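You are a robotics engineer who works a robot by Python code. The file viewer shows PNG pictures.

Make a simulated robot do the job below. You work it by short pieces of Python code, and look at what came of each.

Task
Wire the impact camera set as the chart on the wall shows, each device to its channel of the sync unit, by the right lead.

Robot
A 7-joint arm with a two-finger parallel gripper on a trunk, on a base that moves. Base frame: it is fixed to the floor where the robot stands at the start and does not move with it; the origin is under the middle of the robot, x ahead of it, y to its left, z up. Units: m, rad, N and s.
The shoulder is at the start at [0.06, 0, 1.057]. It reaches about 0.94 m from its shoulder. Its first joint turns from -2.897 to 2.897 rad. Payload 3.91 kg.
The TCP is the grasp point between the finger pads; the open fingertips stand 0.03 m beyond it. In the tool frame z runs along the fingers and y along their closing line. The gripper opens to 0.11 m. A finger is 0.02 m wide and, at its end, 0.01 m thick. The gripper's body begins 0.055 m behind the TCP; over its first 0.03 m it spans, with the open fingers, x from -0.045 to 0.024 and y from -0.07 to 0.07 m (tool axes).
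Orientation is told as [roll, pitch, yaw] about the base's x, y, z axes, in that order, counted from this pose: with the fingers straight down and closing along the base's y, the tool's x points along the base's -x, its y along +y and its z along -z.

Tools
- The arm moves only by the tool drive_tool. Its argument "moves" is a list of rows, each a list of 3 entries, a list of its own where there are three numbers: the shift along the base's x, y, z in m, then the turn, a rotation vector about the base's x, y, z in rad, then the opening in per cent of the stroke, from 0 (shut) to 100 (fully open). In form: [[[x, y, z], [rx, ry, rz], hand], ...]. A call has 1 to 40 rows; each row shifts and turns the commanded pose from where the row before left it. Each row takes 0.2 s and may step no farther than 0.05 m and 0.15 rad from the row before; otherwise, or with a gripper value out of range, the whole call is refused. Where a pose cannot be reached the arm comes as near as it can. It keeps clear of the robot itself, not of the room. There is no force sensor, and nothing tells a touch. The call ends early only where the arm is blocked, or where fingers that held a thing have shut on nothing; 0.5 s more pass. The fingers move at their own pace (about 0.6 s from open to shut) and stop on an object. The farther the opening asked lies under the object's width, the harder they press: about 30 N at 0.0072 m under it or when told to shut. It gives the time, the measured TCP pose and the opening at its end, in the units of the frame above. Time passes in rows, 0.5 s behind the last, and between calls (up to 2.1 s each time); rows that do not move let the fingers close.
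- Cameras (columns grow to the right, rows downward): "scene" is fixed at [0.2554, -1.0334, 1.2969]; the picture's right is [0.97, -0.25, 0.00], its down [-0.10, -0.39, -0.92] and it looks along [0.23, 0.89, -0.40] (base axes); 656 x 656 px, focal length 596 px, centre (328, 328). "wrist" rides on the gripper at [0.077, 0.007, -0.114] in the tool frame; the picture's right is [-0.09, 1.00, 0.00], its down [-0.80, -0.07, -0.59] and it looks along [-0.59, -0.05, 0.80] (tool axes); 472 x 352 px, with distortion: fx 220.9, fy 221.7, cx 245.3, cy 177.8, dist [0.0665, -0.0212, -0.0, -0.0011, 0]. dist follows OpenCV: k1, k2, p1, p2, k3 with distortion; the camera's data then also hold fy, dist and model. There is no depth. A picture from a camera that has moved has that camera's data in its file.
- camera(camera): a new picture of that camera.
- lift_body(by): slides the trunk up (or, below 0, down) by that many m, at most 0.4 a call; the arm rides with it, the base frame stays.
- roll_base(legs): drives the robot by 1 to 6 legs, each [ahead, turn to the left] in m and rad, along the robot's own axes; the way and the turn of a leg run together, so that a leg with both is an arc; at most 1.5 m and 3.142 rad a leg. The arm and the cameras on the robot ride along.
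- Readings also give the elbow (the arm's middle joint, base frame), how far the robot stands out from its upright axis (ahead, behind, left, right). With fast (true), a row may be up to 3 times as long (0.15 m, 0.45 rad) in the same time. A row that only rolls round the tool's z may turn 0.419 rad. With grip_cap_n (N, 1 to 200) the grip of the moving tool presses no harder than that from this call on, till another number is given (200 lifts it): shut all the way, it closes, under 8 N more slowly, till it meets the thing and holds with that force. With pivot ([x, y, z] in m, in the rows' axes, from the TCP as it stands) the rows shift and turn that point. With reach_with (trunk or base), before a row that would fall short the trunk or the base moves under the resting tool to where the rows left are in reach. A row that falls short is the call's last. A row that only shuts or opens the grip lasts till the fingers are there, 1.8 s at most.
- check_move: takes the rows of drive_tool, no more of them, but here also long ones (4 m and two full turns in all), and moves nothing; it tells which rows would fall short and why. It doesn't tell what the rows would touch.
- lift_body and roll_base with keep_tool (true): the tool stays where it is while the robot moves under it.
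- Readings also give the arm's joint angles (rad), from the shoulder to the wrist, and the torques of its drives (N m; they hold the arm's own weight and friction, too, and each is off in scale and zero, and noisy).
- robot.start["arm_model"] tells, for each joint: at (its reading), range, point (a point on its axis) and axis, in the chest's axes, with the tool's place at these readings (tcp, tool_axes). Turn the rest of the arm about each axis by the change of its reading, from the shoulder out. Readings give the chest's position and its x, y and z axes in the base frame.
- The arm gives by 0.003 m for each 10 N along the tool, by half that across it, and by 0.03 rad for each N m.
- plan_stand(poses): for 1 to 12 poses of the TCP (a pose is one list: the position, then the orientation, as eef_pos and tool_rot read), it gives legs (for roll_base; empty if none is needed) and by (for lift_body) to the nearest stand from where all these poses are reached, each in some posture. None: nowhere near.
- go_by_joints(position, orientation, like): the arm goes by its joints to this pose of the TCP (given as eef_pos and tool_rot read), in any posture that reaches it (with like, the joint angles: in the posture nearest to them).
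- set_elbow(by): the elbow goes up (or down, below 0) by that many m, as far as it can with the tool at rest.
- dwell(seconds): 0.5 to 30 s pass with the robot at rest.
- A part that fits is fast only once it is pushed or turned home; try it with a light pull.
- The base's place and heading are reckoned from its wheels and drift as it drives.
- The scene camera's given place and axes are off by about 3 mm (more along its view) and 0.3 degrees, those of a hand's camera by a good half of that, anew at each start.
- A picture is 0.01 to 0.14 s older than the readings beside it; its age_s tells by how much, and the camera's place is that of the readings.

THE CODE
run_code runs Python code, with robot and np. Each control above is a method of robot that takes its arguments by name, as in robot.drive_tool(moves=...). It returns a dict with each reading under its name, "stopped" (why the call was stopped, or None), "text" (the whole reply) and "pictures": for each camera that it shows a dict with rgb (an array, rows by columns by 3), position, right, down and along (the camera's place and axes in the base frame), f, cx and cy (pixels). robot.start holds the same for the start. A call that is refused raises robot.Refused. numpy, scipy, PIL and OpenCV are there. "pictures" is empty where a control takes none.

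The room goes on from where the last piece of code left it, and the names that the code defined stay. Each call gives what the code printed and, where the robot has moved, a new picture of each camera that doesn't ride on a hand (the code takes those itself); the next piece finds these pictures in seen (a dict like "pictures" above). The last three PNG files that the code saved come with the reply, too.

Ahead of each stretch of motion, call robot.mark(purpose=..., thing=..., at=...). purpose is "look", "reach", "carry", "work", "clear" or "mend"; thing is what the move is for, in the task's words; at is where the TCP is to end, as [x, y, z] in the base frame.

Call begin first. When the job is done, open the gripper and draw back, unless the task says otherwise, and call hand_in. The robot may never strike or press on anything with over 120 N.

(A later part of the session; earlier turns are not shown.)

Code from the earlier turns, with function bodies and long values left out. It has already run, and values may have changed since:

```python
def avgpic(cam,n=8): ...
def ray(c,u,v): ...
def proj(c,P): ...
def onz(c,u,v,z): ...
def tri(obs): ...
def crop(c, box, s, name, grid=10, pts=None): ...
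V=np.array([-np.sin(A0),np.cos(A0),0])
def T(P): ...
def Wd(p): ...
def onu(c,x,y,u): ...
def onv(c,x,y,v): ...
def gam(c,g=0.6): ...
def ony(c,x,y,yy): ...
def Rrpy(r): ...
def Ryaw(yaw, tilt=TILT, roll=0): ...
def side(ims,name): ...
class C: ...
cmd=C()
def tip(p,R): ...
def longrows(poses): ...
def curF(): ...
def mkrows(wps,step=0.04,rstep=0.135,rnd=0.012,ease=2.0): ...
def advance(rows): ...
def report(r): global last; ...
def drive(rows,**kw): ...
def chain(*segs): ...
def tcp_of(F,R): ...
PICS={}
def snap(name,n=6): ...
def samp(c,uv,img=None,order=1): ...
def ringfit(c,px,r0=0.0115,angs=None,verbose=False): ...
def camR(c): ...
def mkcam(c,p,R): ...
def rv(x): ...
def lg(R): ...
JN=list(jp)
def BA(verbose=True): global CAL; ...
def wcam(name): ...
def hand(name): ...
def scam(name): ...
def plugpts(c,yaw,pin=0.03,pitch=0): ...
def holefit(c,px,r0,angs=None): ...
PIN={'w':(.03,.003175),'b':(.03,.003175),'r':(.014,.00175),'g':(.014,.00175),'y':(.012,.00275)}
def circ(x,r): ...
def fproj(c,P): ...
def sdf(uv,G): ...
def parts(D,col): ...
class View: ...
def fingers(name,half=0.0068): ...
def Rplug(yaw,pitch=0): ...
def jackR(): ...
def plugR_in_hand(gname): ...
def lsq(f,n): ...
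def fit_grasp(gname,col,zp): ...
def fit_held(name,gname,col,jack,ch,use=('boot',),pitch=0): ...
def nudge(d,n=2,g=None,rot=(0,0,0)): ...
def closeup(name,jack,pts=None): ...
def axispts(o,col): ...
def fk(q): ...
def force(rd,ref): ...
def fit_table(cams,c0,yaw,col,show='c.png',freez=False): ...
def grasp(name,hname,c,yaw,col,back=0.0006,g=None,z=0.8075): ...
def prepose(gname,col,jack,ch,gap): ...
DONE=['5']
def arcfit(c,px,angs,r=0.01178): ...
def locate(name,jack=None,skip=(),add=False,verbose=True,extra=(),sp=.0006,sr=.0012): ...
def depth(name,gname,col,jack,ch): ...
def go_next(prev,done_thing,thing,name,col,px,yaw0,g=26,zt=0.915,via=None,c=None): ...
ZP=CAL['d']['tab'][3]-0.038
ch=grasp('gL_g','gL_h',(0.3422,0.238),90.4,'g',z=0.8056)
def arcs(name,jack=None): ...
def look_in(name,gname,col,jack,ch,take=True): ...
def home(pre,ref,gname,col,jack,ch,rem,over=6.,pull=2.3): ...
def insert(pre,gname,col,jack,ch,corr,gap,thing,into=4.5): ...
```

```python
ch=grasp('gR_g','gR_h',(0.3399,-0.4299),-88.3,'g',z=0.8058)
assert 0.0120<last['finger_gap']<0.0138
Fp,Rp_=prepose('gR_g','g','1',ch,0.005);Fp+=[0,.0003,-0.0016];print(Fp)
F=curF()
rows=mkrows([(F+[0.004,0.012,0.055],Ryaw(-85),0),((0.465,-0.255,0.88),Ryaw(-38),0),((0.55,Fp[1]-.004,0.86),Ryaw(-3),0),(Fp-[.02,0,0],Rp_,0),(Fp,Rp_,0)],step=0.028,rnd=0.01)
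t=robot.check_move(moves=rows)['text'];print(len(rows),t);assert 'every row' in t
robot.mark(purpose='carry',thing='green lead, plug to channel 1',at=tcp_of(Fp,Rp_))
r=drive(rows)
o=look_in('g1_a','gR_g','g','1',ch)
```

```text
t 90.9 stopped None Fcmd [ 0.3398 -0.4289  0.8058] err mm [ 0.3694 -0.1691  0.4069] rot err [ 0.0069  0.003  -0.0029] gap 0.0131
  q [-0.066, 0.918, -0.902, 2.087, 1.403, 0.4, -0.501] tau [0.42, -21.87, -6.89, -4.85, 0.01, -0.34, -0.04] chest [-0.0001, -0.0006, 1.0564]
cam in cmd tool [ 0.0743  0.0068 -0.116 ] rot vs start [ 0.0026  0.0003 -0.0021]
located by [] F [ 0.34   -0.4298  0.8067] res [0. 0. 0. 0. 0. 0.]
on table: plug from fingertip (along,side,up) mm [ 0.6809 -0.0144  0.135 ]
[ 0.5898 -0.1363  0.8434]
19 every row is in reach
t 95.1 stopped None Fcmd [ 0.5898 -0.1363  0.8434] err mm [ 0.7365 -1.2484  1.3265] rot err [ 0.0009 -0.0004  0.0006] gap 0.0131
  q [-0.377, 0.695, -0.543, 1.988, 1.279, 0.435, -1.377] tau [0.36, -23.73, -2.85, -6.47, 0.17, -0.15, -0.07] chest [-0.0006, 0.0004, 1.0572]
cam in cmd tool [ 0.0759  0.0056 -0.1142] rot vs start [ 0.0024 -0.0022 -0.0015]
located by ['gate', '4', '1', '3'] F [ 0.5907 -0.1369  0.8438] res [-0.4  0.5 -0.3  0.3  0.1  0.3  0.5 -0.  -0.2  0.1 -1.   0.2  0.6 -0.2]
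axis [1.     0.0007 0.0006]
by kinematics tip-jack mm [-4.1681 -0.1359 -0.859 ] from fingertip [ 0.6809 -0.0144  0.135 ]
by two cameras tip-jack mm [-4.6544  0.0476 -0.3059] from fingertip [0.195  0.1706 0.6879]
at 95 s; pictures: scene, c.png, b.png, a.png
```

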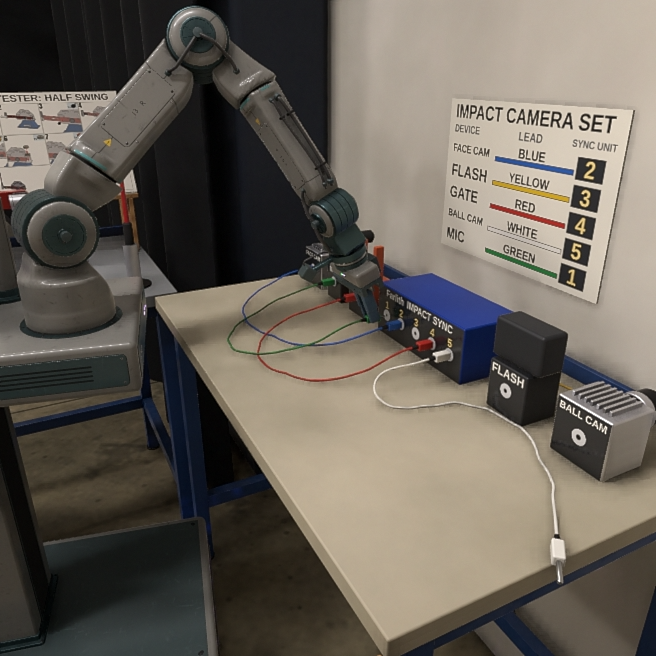

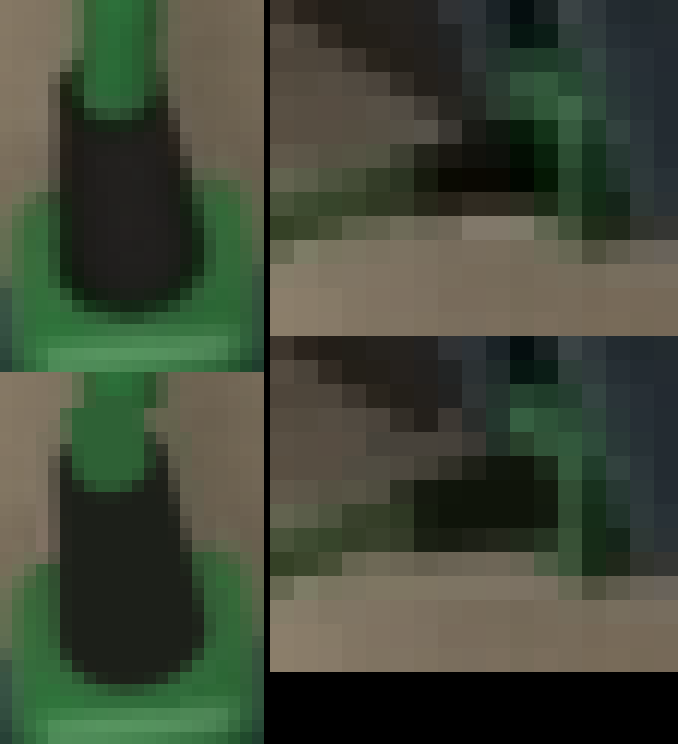

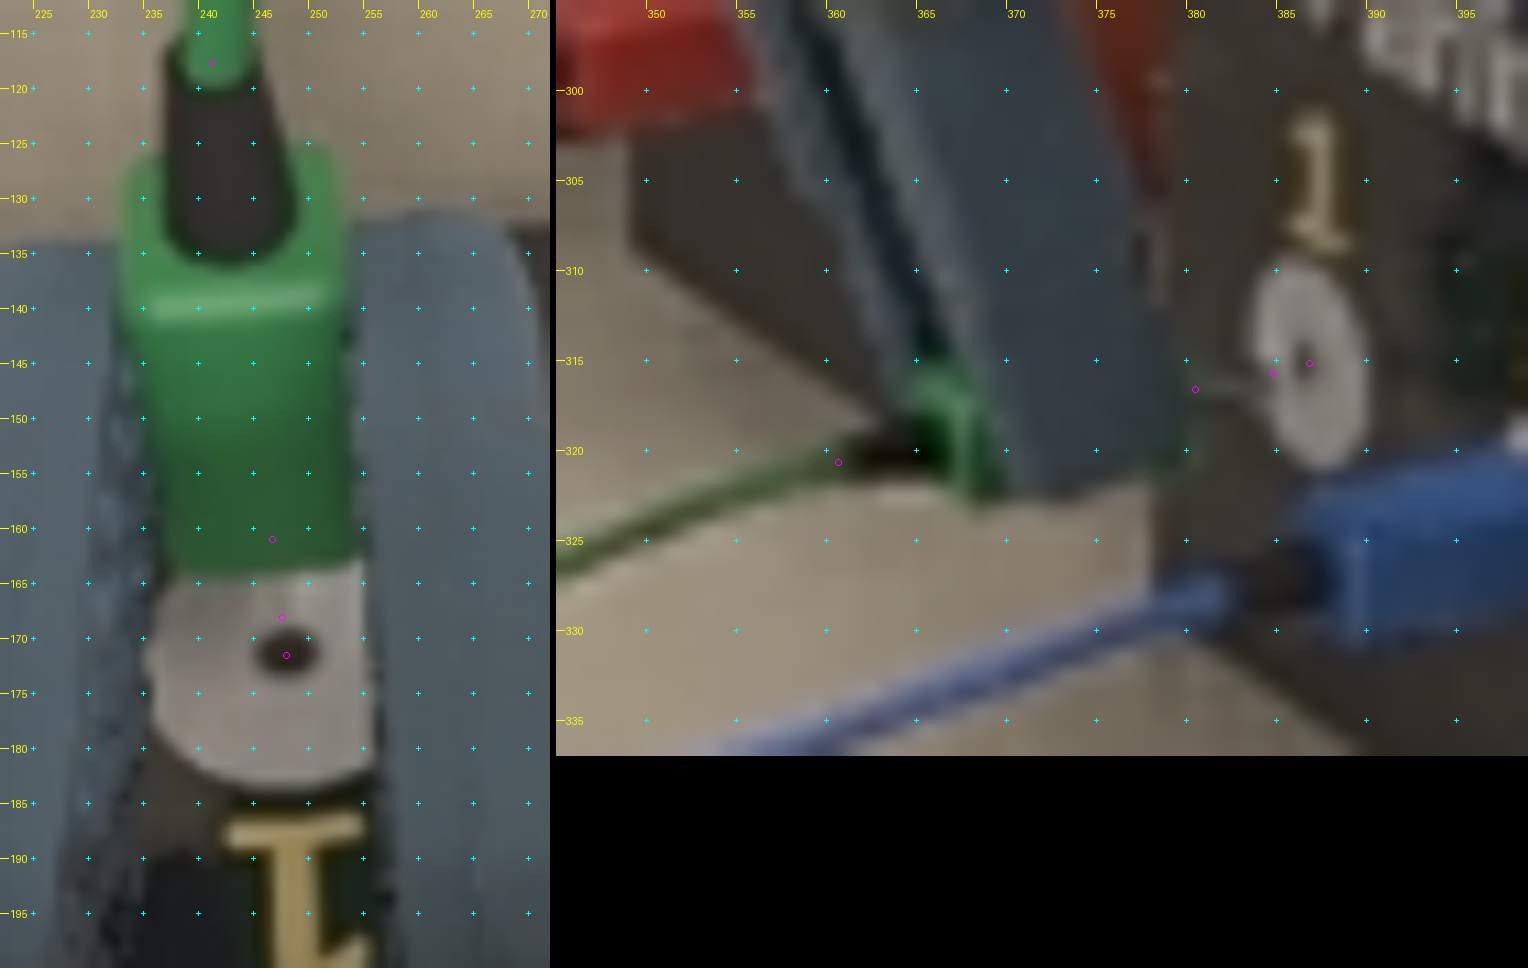

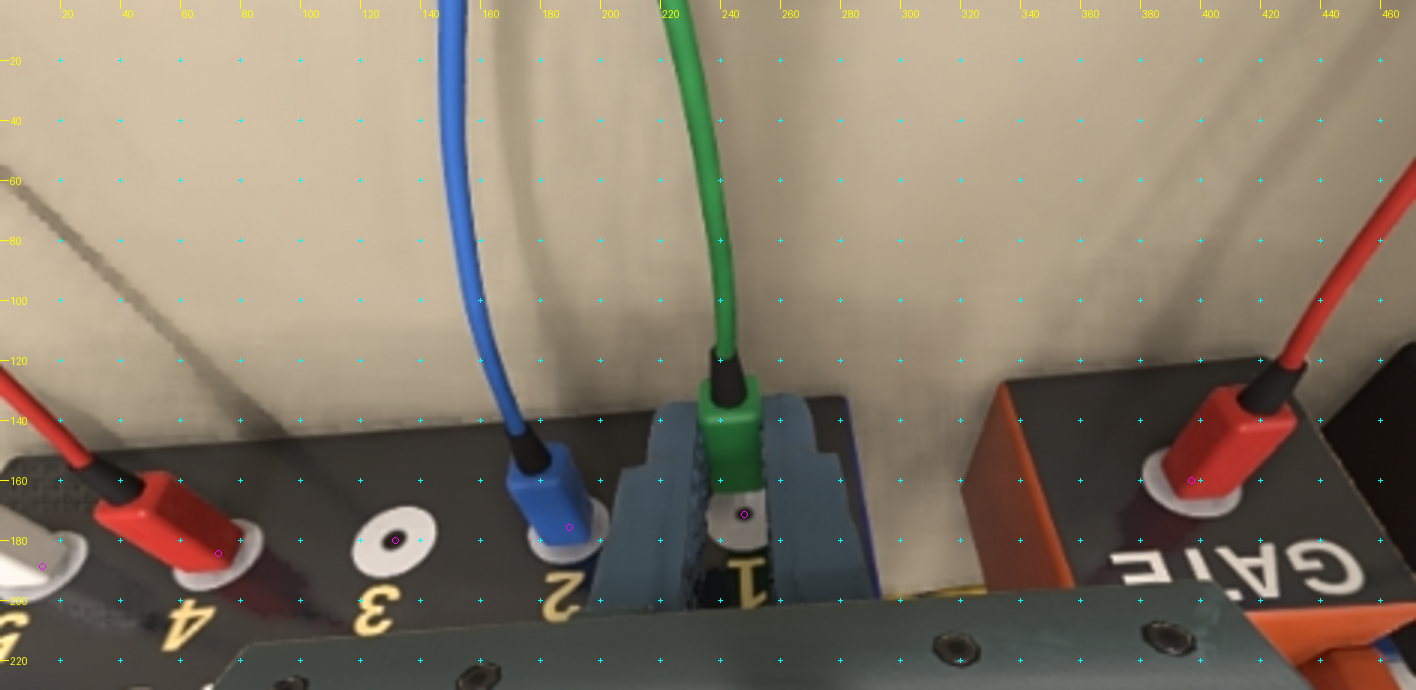

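```python
insert('g1','gR_g','g','1',ch,(0.25,0.6),4.4,'green lead, push plug into channel 1')
```

```text
t 96.3 stopped None Fcmd [ 0.5987 -0.136   0.844 ] err mm [-2.4067 -2.0617  1.0044] rot err [0.0009 0.0016 0.0006] gap 0.0131
  q [-0.386, 0.709, -0.553, 1.962, 1.253, 0.45, -1.34] tau [-0.7, -23.4, -3.39, -8.55, 0.23, -0.24, 0.0] chest [-0.0007, 0.0003, 1.0572]
cam in cmd tool [ 0.0775  0.006  -0.1155] rot vs start [0.0029 0.0009 0.0017]
located by ['gate', '4', '1', '3'] F [ 0.5975 -0.1367  0.8448] res [ 0.5  0.9  0.3  0.3  0.   0.   0.1  0.1 -0.4 -0.1 -0.5  0.3  0.6 -0. ]
axis [ 1.      0.0019 -0.0018]
by kinematics tip-jack mm [2.7002 0.1499 0.0601] from fingertip [ 0.6809 -0.0144  0.135 ]
by two cameras tip-jack mm [1.9922 0.332  0.7864] from fingertip [-0.028   0.1708  0.8597]
force [ 3.7575 -0.1487 -1.3819]
at 96 s; pictures: scene, c.png, b.png, a.png
```

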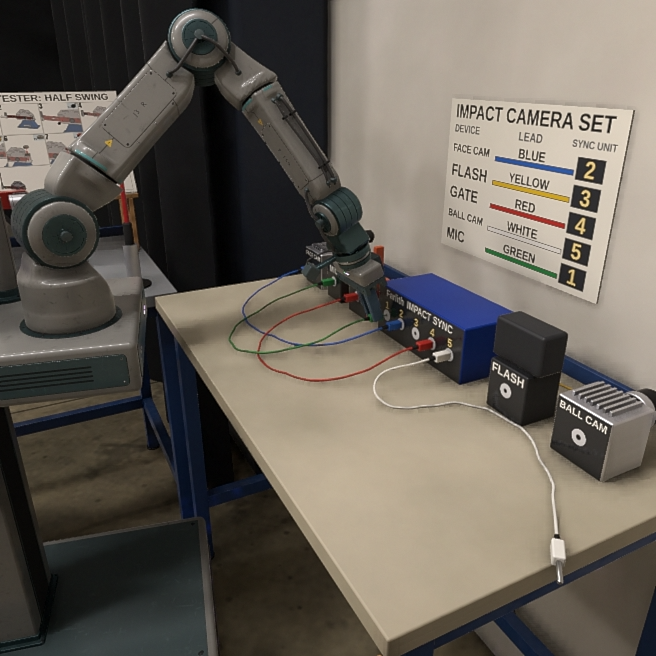

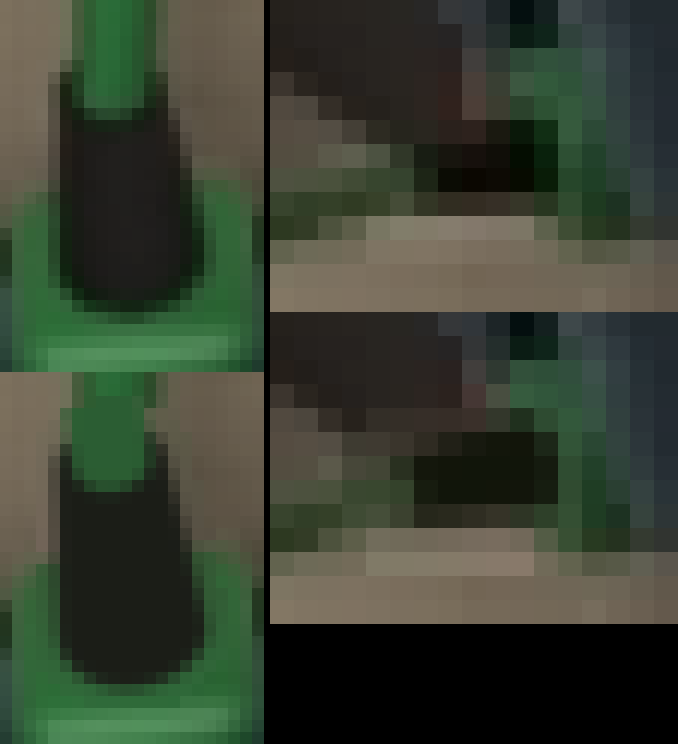

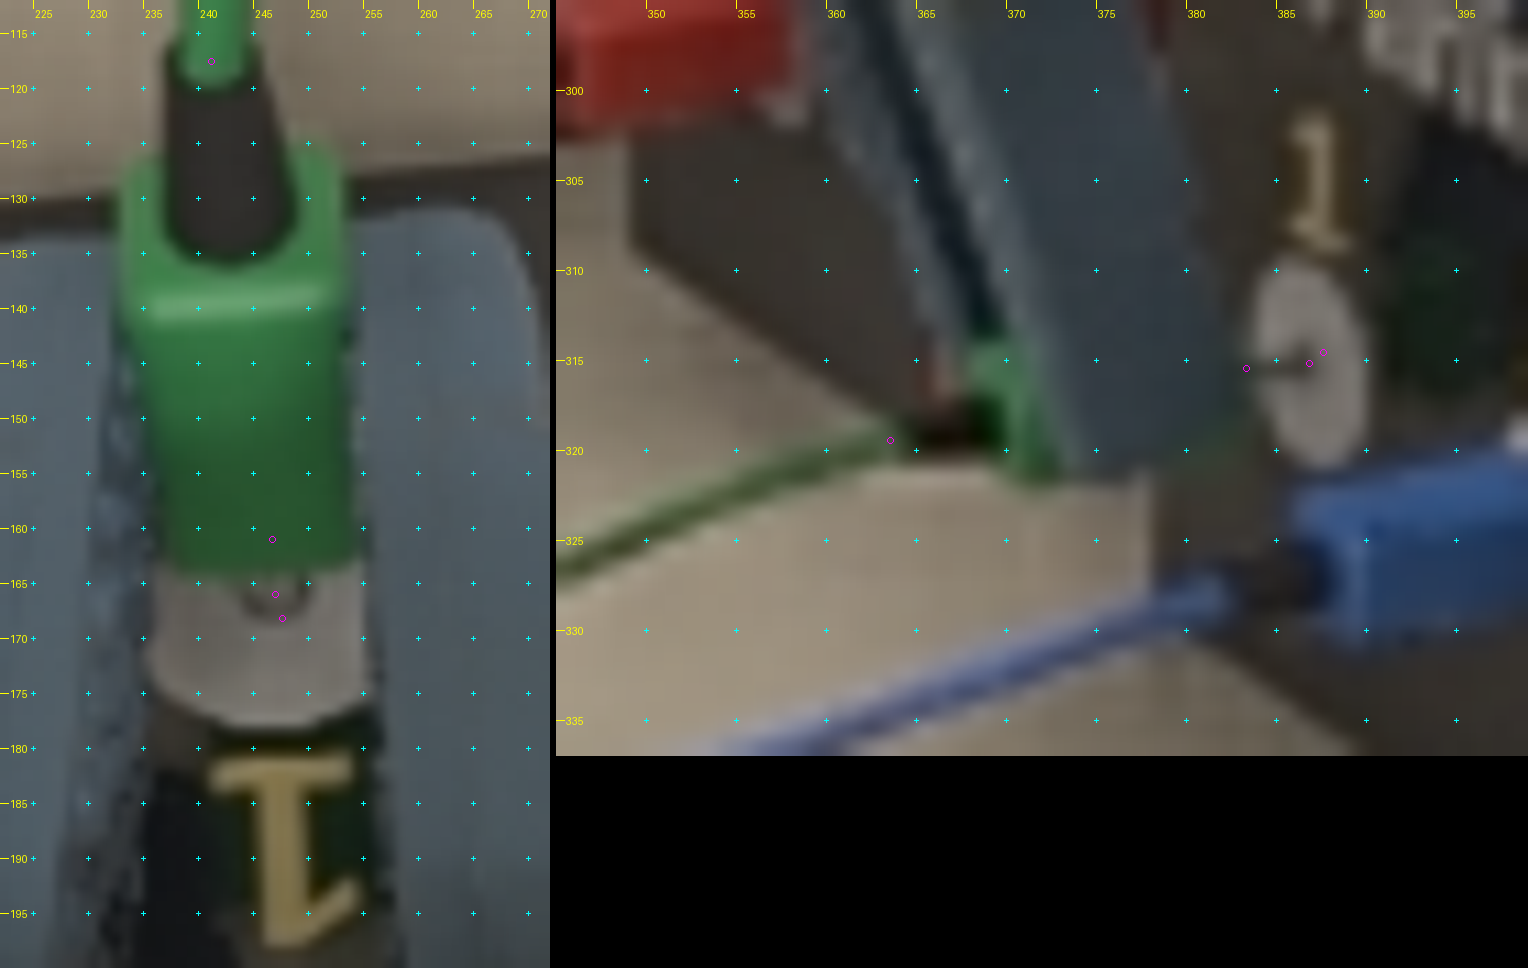

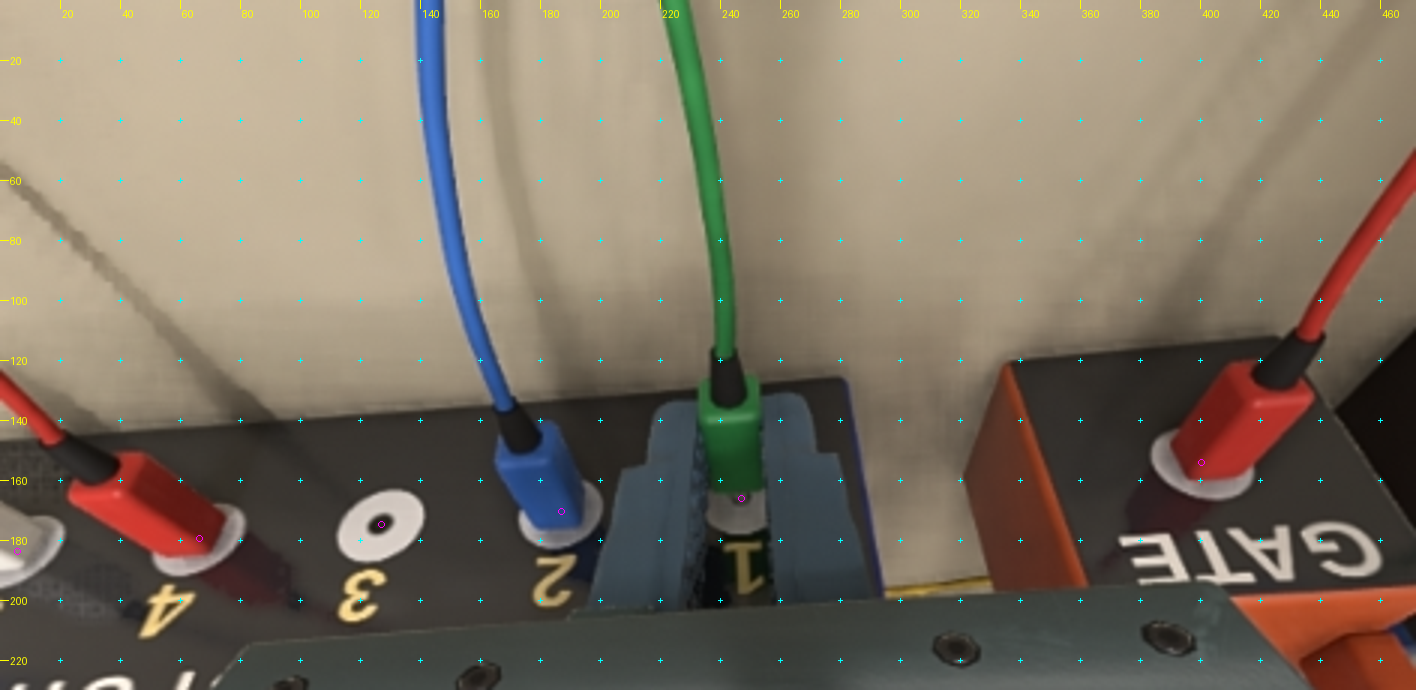

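```python
home('g1','g1_a','gR_g','g','1',ch,10.5,over=4.3,pull=2.0)
```

```text
t 97.7 stopped None Fcmd [ 0.6135 -0.1361  0.844 ] err mm [-5.2048 -0.9415  2.017 ] rot err [0.0019 0.0096 0.0009] gap 0.0131
  q [-0.4, 0.735, -0.572, 1.916, 1.21, 0.478, -1.274] tau [-1.2, -25.6, -3.23, -15.24, 0.89, -1.05, 0.03] chest [-0.0006, 0.0001, 1.0577]
cam in cmd tool [ 0.0798  0.0063 -0.1185] rot vs start [ 0.0036  0.0087 -0.0002]
located by ['gate', '4', '3'] F [ 0.6081 -0.1366  0.845 ] res [-0.5 -0.3 -0.9  0.1  0.1 -0.5 -0.1  0.1 -0.4  0.2  0.3 -0.4]
  force [14.8763 -1.0898 -0.9174]
  body front - jack mm [-0.688   0.2462  0.168 ]
  lag 6.220233526889163
t 98.5 stopped None Fcmd [ 0.6053 -0.136   0.844 ] err mm [ 3.0156 -0.8911  1.6712] rot err [ 0.0009 -0.0044  0.0016] gap 0.0131
  q [-0.386, 0.723, -0.552, 1.934, 1.241, 0.454, -1.314] tau [0.85, -23.39, -3.24, -4.59, -0.12, 0.16, -0.03] chest [0.0001, 0.0008, 1.0564]
cam in cmd tool [ 0.0734  0.0054 -0.1143] rot vs start [ 0.0019 -0.0084 -0.0025]
located by ['gate', '4', '3'] F [ 0.6082 -0.1366  0.8447] res [-1.3  0.4 -1.5 -0.1  0.1 -0.1 -0.  -0.2 -0.4  0.4  0.4 -0.5]
  force [-4.458   0.2651  1.1721]
  body front - jack mm [-0.6294  0.2016  0.0937]
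at 99 s; pictures: scene, a.png
```

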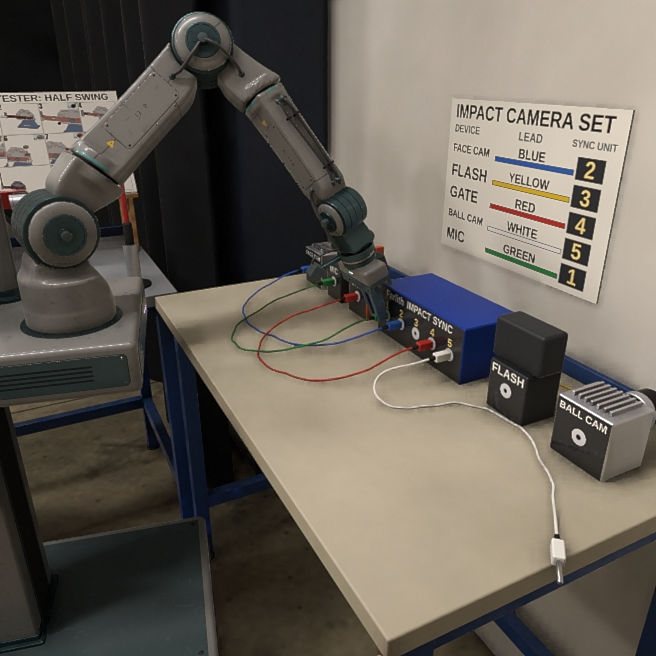

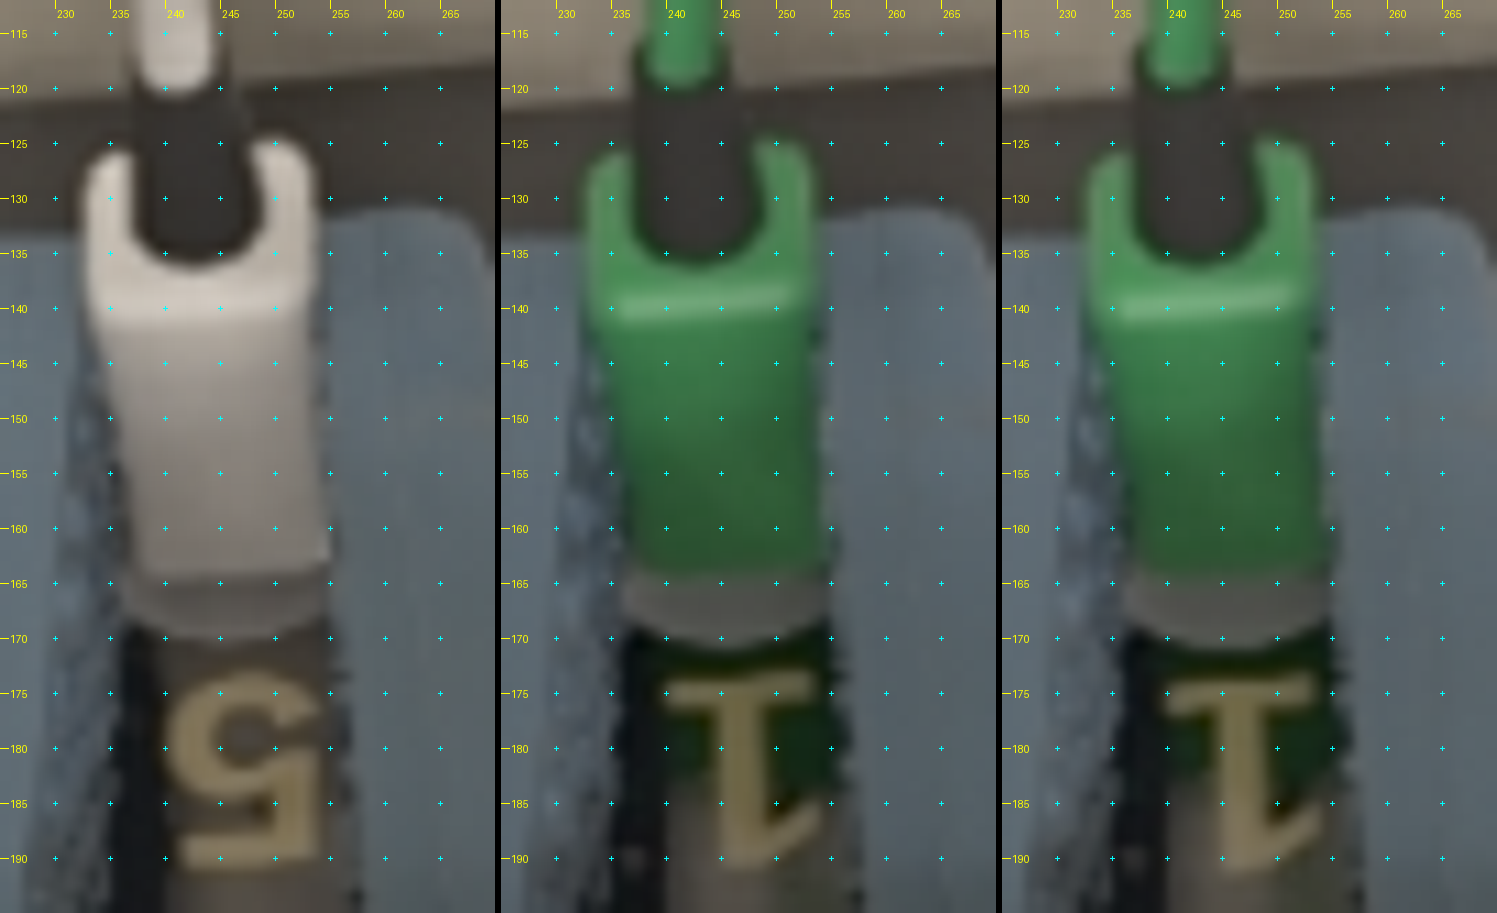

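```python
DONE.append('1')
sc=scam('g1_f')
print('platform bottom',[ony(sc,*p,-0.14) for p in [(138,392),(70,399),(2,406)]])
cw,yw=fit_table([sc],T(onz(sc,558,552,ZP)),-133,'w','b.png')
print('pin tip',T(onz(sc,560.6,582,ZP)))
F=curF();Fm=np.array([0.471,-0.565,0.90]);Rm_=Ryaw(yw+14.3)
robot.mark(purpose='clear',thing='green lead in channel 1',at=tcp_of(F+[-0.02,0,0.045],cmd.R))
drive([[[0,0,0],[0,0,0],26]])
rows=mkrows([(F+[-0.02,0,0.045],cmd.R,26),((0.55,-0.2,0.912),Ryaw(-15),28),(Fm,Rm_,30)],rnd=0.015)
t=robot.check_move(moves=rows)['text'];print(len(rows),t);assert 'every row' in t
robot.mark(purpose='reach',thing='white lead, free plug',at=tcp_of(cw,Ryaw(yw)))
r=drive(rows)
r=robot.lift_body(by=0.085,keep_tool=True);report(r);print(r['text'])
w,s=snap('wR_0');wc=wcam('wR_0')
crop(w,(0,0,472,230),3,'a.png',grid=20,pts=proj(wc,plugpts(cw,yw)))
```

```text
platform bottom [array([ 0.1647, -0.14  ,  0.8166]), array([ 0.0621, -0.14  ,  0.8187]), array([-0.0355, -0.14  ,  0.8207])]
plug w [ 0.4745 -0.7294  0.8068] -134.75
pin tip [ 0.4469 -0.7594  0.8068]
t 99.1 stopped None Fcmd [ 0.6053 -0.136   0.844 ] err mm [ 0.3098 -1.1947  0.3824] rot err [ 0.0018 -0.0054 -0.0001] gap 0.029
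  q [-0.382, 0.719, -0.546, 1.941, 1.248, 0.449, -1.325] tau [-0.64, -23.09, -3.55, -7.56, 0.1, -0.06, 0.01] chest [-0.0004, 0.0007, 1.0564]
19 every row is in reach
t 103.3 stopped None Fcmd [ 0.471 -0.565  0.9  ] err mm [-0.3977 -1.2759 -0.7152] rot err [ 0.0004  0.0008 -0.003 ] gap 0.0316
  q [0.082, 1.319, -1.309, 1.091, 0.942, 1.194, 0.834] tau [0.35, -31.28, -8.66, -3.58, -0.13, -0.37, -0.07] chest [0.001, 0.0001, 1.0588]
t 105.2 stopped None Fcmd [ 0.471 -0.565  0.9  ] err mm [-0.0636 -1.5966 -0.7376] rot err [ 0.0022 -0.0002 -0.005 ] gap 0.0316
  q [0.087, 1.431, -1.257, 1.105, 1.011, 1.087, 0.845] tau [-0.24, -31.9, -9.64, -2.95, -0.23, -0.2, -0.06] chest [0.0018, 0.0004, 1.1399]
t: 105.2
eef_pos: [0.5867, -0.4396, 0.9271]
tool_rot: [-0.001, -0.382, -1.887]
finger_gap: 0.0316
joint angles: [0.087, 1.431, -1.257, 1.105, 1.011, 1.087, 0.845]
joint torques: [-0.24, -31.9, -9.64, -2.95, -0.23, -0.2, -0.06]
elbow: [0.4317, -0.0703, 1.181]
trunk travel left (down, up): [-0.587, 0.023]
robot x, y, heading: [-0.0027, -0.0005, -0.001]
stands out: [0.668, 0.25, 0.258, 0.466]
chest position: [0.0018, 0.0004, 1.1399]
chest axes: [[1.0, 0.0, -0.0001], [0.0, 1.0, 0.0], [0.0001, 0.0, 1.0]]
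cam in cmd tool [ 0.0751  0.0073 -0.1148] rot vs start [ 0.0004  0.0002 -0.0041]
at 105 s; pictures: scene, b.png, a.png
```

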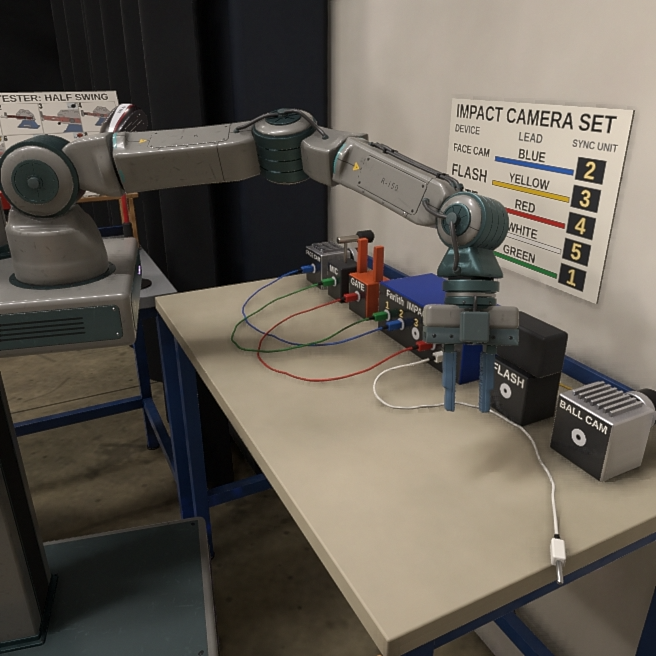

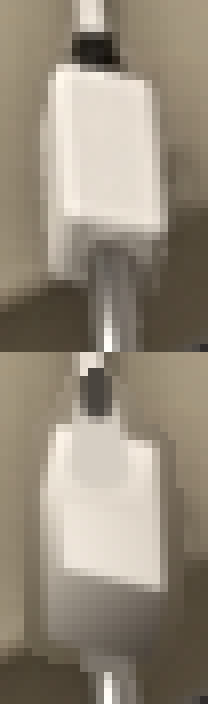

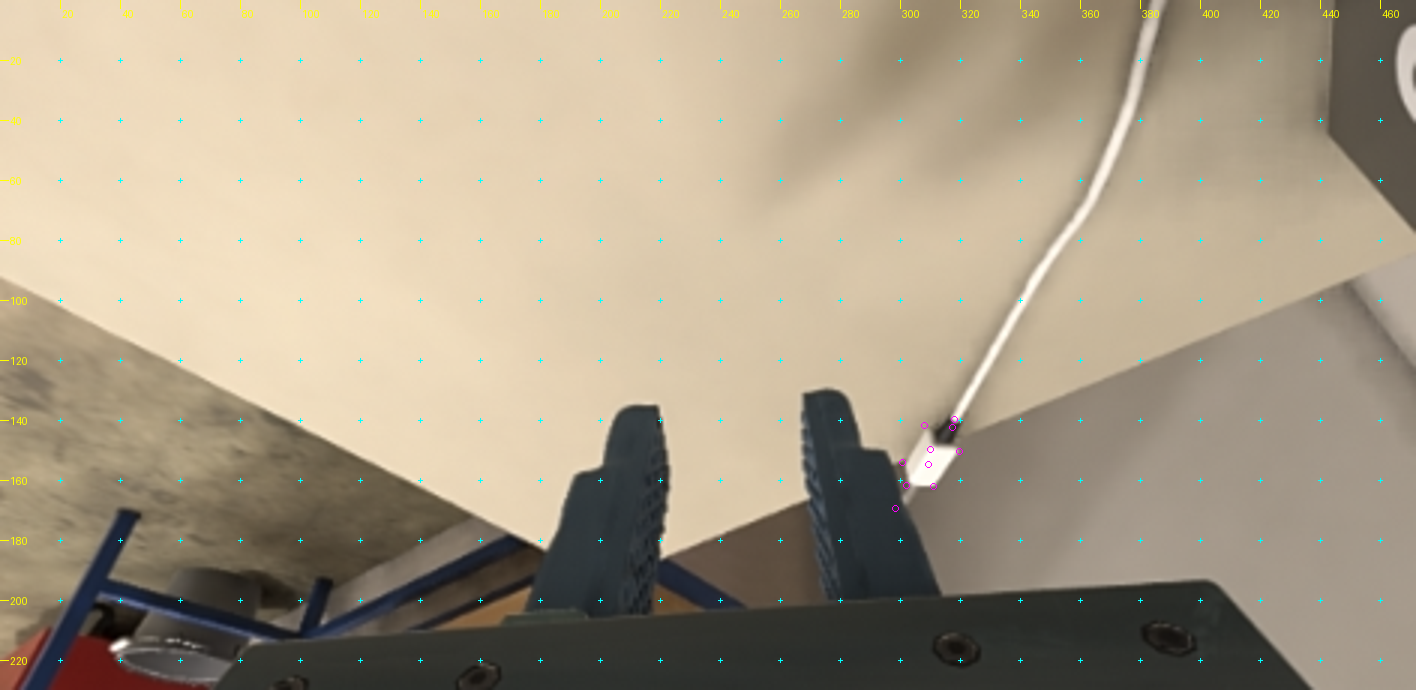

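```python
prev=last
r=robot.roll_base(legs=[[0.17,-0.25]]);print(r['text'])
cmd.p=np.array(r['eef_pos']);cmd.R=Rrpy(r['tool_rot']);report(r)
w,s=snap('wR_1');wc=wcam('wR_1')
crop(w,(0,0,472,230),3,'a.png',grid=20,pts=proj(wc,plugpts(cw,yw)))
c0_,y0_=fit_table([wcam('wR_0')],cw,yw,'w',None)
c1_,y1_=fit_table([wc],cw,yw,'w')
```

```text
t: 106.9
eef_pos: [0.626, -0.5907, 0.9274]
tool_rot: [0.001, -0.383, -2.133]
finger_gap: 0.0316
joint angles: [0.084, 1.431, -1.255, 1.108, 1.011, 1.086, 0.843]
joint torques: [0.28, -30.94, -9.39, -3.41, -0.21, -0.25, 0.02]
elbow: [0.5685, -0.195, 1.1817]
trunk travel left (down, up): [-0.586, 0.024]
robot x, y, heading: [0.1664, -0.0207, -0.248]
stands out: [0.668, 0.259, 0.258, 0.465]
chest position: [0.1659, -0.0211, 1.1411]
chest axes: [[0.9692, -0.2463, -0.0005], [0.2463, 0.9692, 0.0002], [0.0004, -0.0003, 1.0]]
t 106.9 stopped None Fcmd [ 0.4742 -0.721   0.8996] err mm [0. 0. 0.] rot err [0. 0. 0.] gap 0.0316
  q [0.084, 1.431, -1.255, 1.108, 1.011, 1.086, 0.843] tau [0.28, -30.94, -9.39, -3.41, -0.21, -0.25, 0.02] chest [0.1659, -0.0211, 1.1411]
cam in cmd tool [ 0.0775  0.0079 -0.1146] rot vs start [ 0.0002  0.0019 -0.001 ]
plug w [ 0.4753 -0.7295  0.8068] -133.8
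plug w [ 0.4735 -0.73    0.8068] -133.18
at 107 s; pictures: scene, a.png, c.png
```

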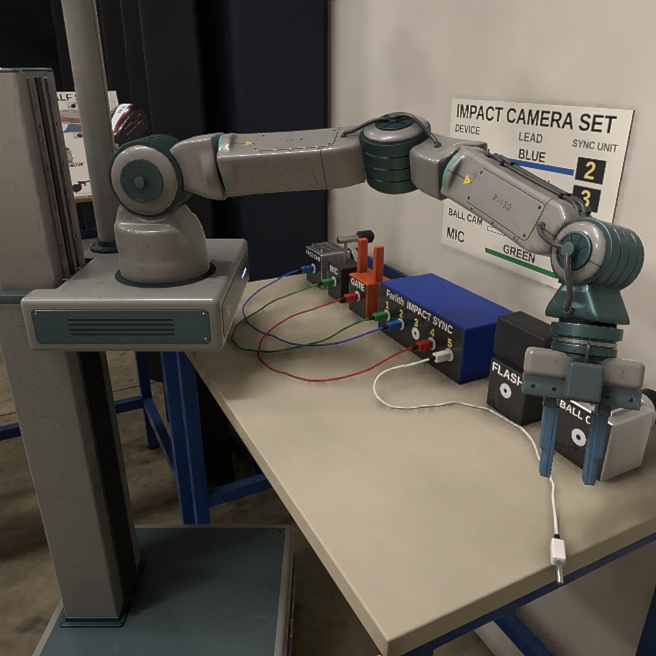

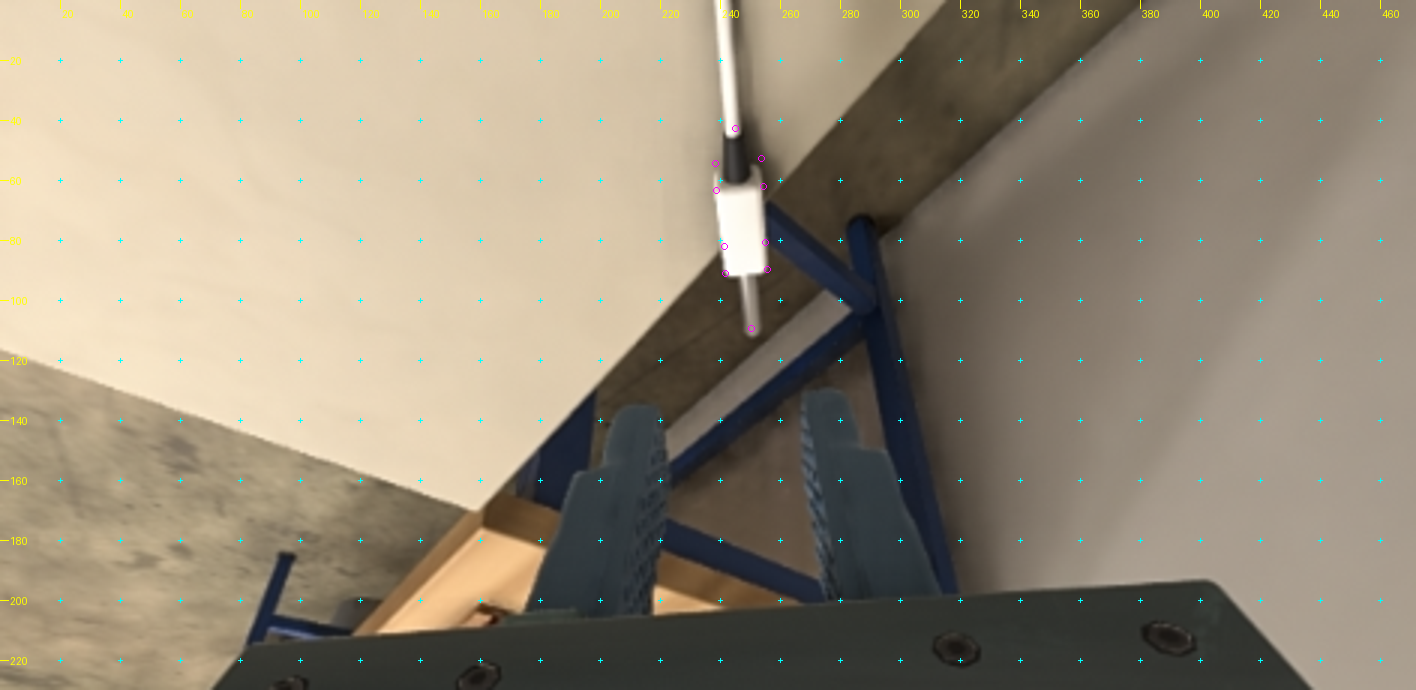

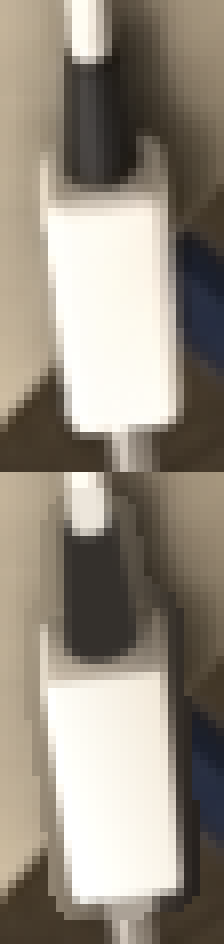

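```python
yaw=-133.4;d=np.array([np.cos(np.radians(yaw)),np.sin(np.radians(yaw)),0])
off=T(tip(*hand('wR_1')))-curF();print(off)
Fg=np.array([0.4735,-0.730,0.8072])-0.001*d-off*[1,1,0];Rg=Ryaw(yaw)
rows=mkrows([(Fg+[0,0,.04],Rg,30),(Fg,Rg,30)],step=0.022,rnd=0.008)
t=robot.check_move(moves=rows)['text'];print(len(rows),t);assert 'every row' in t
r=drive(rows)
w,s=snap('wR_d');locate('wR_d',skip=JN);c2_,y2_=fit_table([wcam('wR_d')],Fg,yaw,'w')
e=c2_-T(tip(*hand('wR_d')));print('plug from fingertip',e,e@d)
if np.abs(e).max()<0.003:
    r=drive([[[0,0,0],[0,0,0],0]]);w,s=snap('wR_g');locate('wR_g',skip=JN);ch=fit_grasp('wR_g','w',ZP)
side([crop(PICS[k]['w'],(220,110,270,200),10,None,grid=5) for k in('wL_g','wR_d','wR_g') if k in PICS],'a.png')
```

```text
[ 0.0005 -0.0003 -0.0002]
7 every row is in reach
t 108.8 stopped None Fcmd [ 0.4736 -0.729   0.8072] err mm [0.5385 0.1126 0.0848] rot err [-0.0013 -0.0013 -0.0039] gap 0.0316
  q [0.14, 1.578, -1.203, 1.007, 1.065, 0.993, 0.883] tau [0.74, -31.69, -8.36, -2.69, -0.2, -0.26, -0.02] chest [0.1659, -0.0208, 1.1431]
cam in cmd tool [ 0.0771  0.007  -0.1161] rot vs start [-0.0011 -0.     -0.006 ]
located by [] F [ 0.4741 -0.7287  0.8078] res [0. 0. 0. 0. 0. 0.]
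plug w [ 0.4729 -0.7295  0.8068] -133.88
plug from fingertip [-0.0012 -0.0008 -0.001 ] 0.0014330318831032966
t 109.4 stopped None Fcmd [ 0.4736 -0.729   0.8072] err mm [ 0.5167  0.015  -0.3152] rot err [-0.0013 -0.0013 -0.0039] gap 0.0128
  q [0.14, 1.578, -1.203, 1.005, 1.063, 0.993, 0.885] tau [0.02, -32.06, -8.5, -2.9, -0.17, -0.28, -0.04] chest [0.1658, -0.0209, 1.1431]
cam in cmd tool [ 0.0771  0.0072 -0.1158] rot vs start [-0.0009 -0.0001 -0.006 ]
located by [] F [ 0.4741 -0.7288  0.8074] res [0. 0. 0. 0. 0. 0.]
on table: plug from fingertip (along,side,up) mm [ 1.4145  0.0196 -0.606 ]
at 109 s; pictures: scene, c.png, a.png
```

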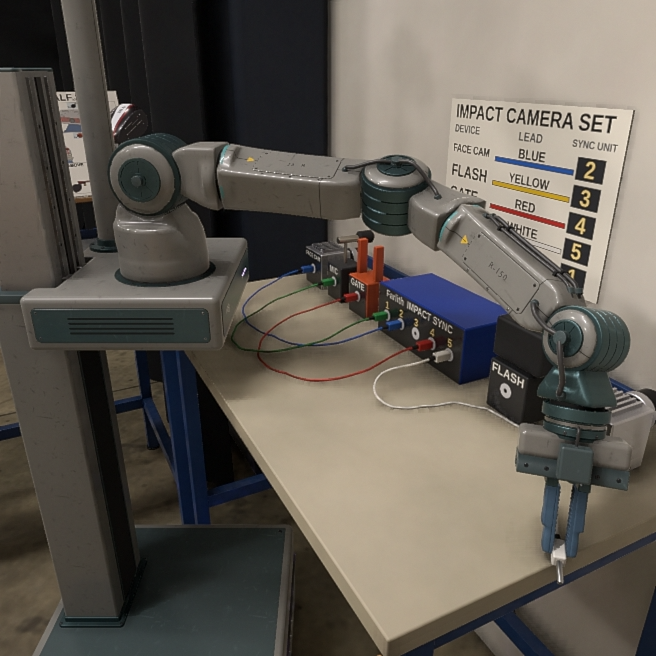

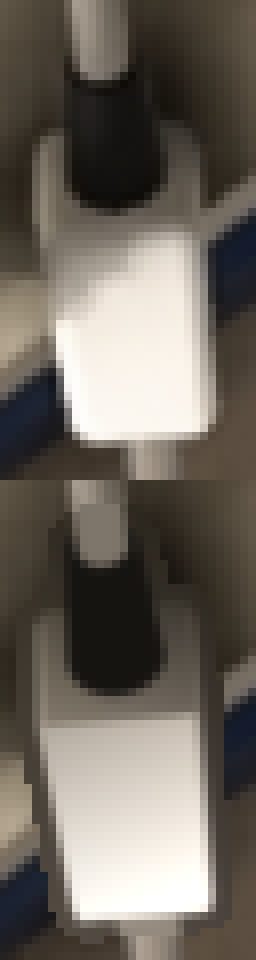

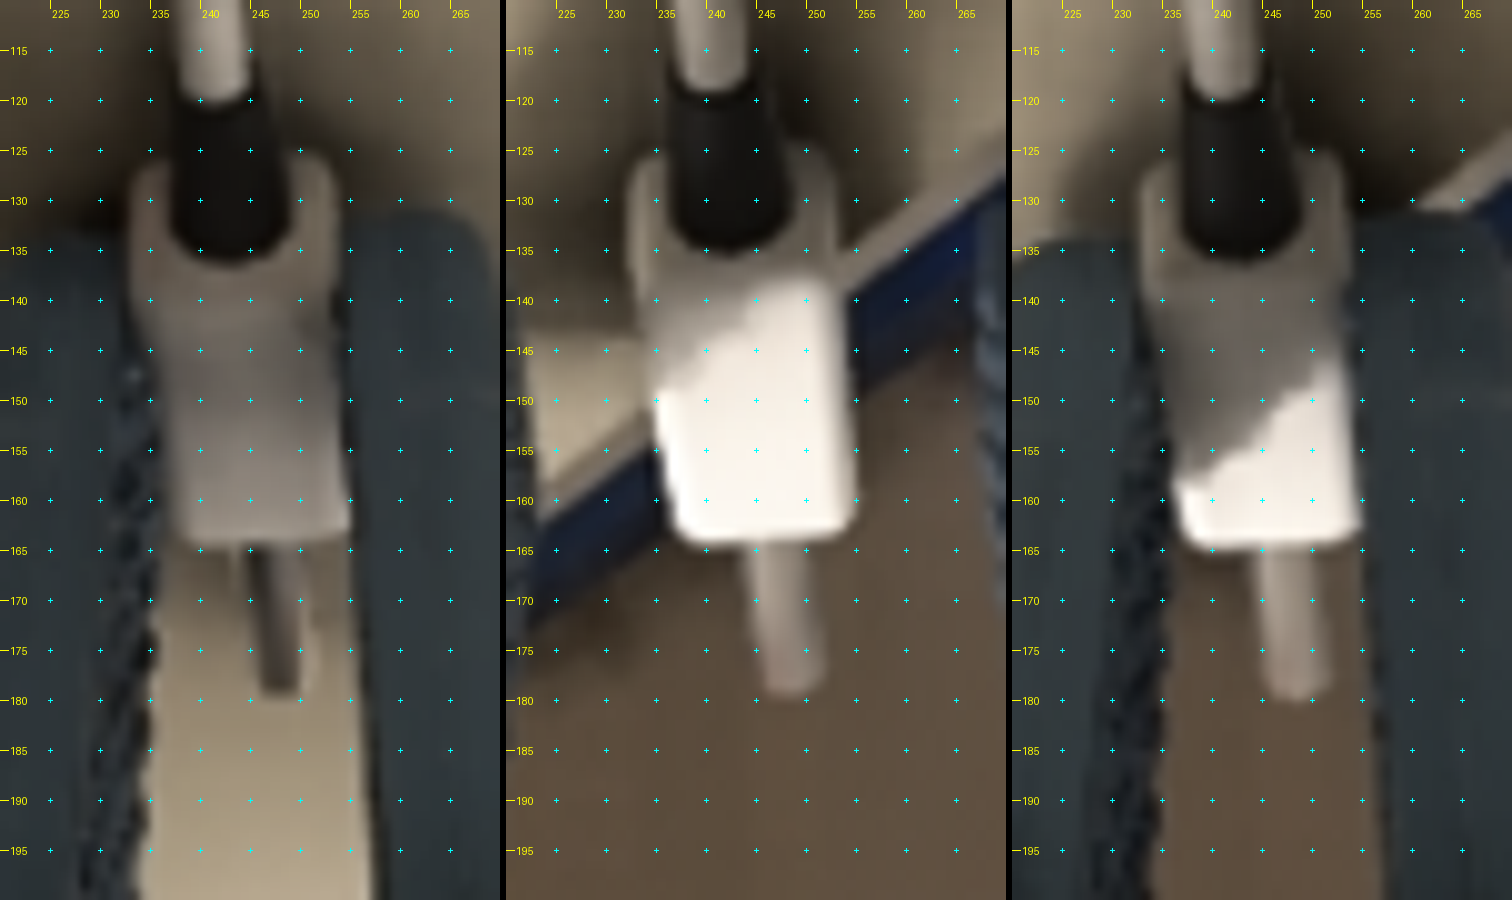

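```python
Fp,Rp_=prepose('wR_g','w','ball',ch,0.009);Fp+=[-0.0017,-0.0002,-0.0006];print(Fp)
F=curF()
rows=mkrows([(F+[-0.003,0.004,0.06],Ryaw(-125),0),((0.455,-0.68,0.905),Ryaw(-70),0),((0.52,Fp[1]-.004,0.86),Ryaw(-4),0),(Fp-[.022,0,0],Rp_,0),(Fp,Rp_,0)],step=0.027,rnd=0.012)
t=robot.check_move(moves=rows)['text'];print(len(rows),t);assert 'every row' in t
robot.mark(purpose='carry',thing='white lead, plug to BALL CAM',at=tcp_of(Fp,Rp_))
r=drive(rows);print(r['elbow'])
w,s=snap('wb_a');wc=wcam('wb_a')
crop(w,(0,0,472,230),3,'a.png',grid=20,pts=proj(wc,Wd(np.array([CAL['X'][k] for k in('ball','flash')]))));closeup('wb_a','ball')
```

```text
[ 0.5664 -0.6164  0.8451]
22 every row is in reach
t 114.4 stopped None Fcmd [ 0.5664 -0.6164  0.8451] err mm [ 1.1165 -0.1499  0.819 ] rot err [ 0.0019  0.0017 -0.0031] gap 0.0128
  q [0.326, 1.084, -0.496, 1.433, 1.159, 0.84, -1.883] tau [-0.63, -31.05, -3.87, -7.43, 0.15, 0.15, -0.01] chest [0.1664, -0.0213, 1.1415]
[0.5071, -0.2435, 1.2885]
cam in cmd tool [ 0.0759  0.008  -0.1161] rot vs start [ 0.0009  0.0009 -0.0044]
at 114 s; pictures: scene, a.png, b.png
```

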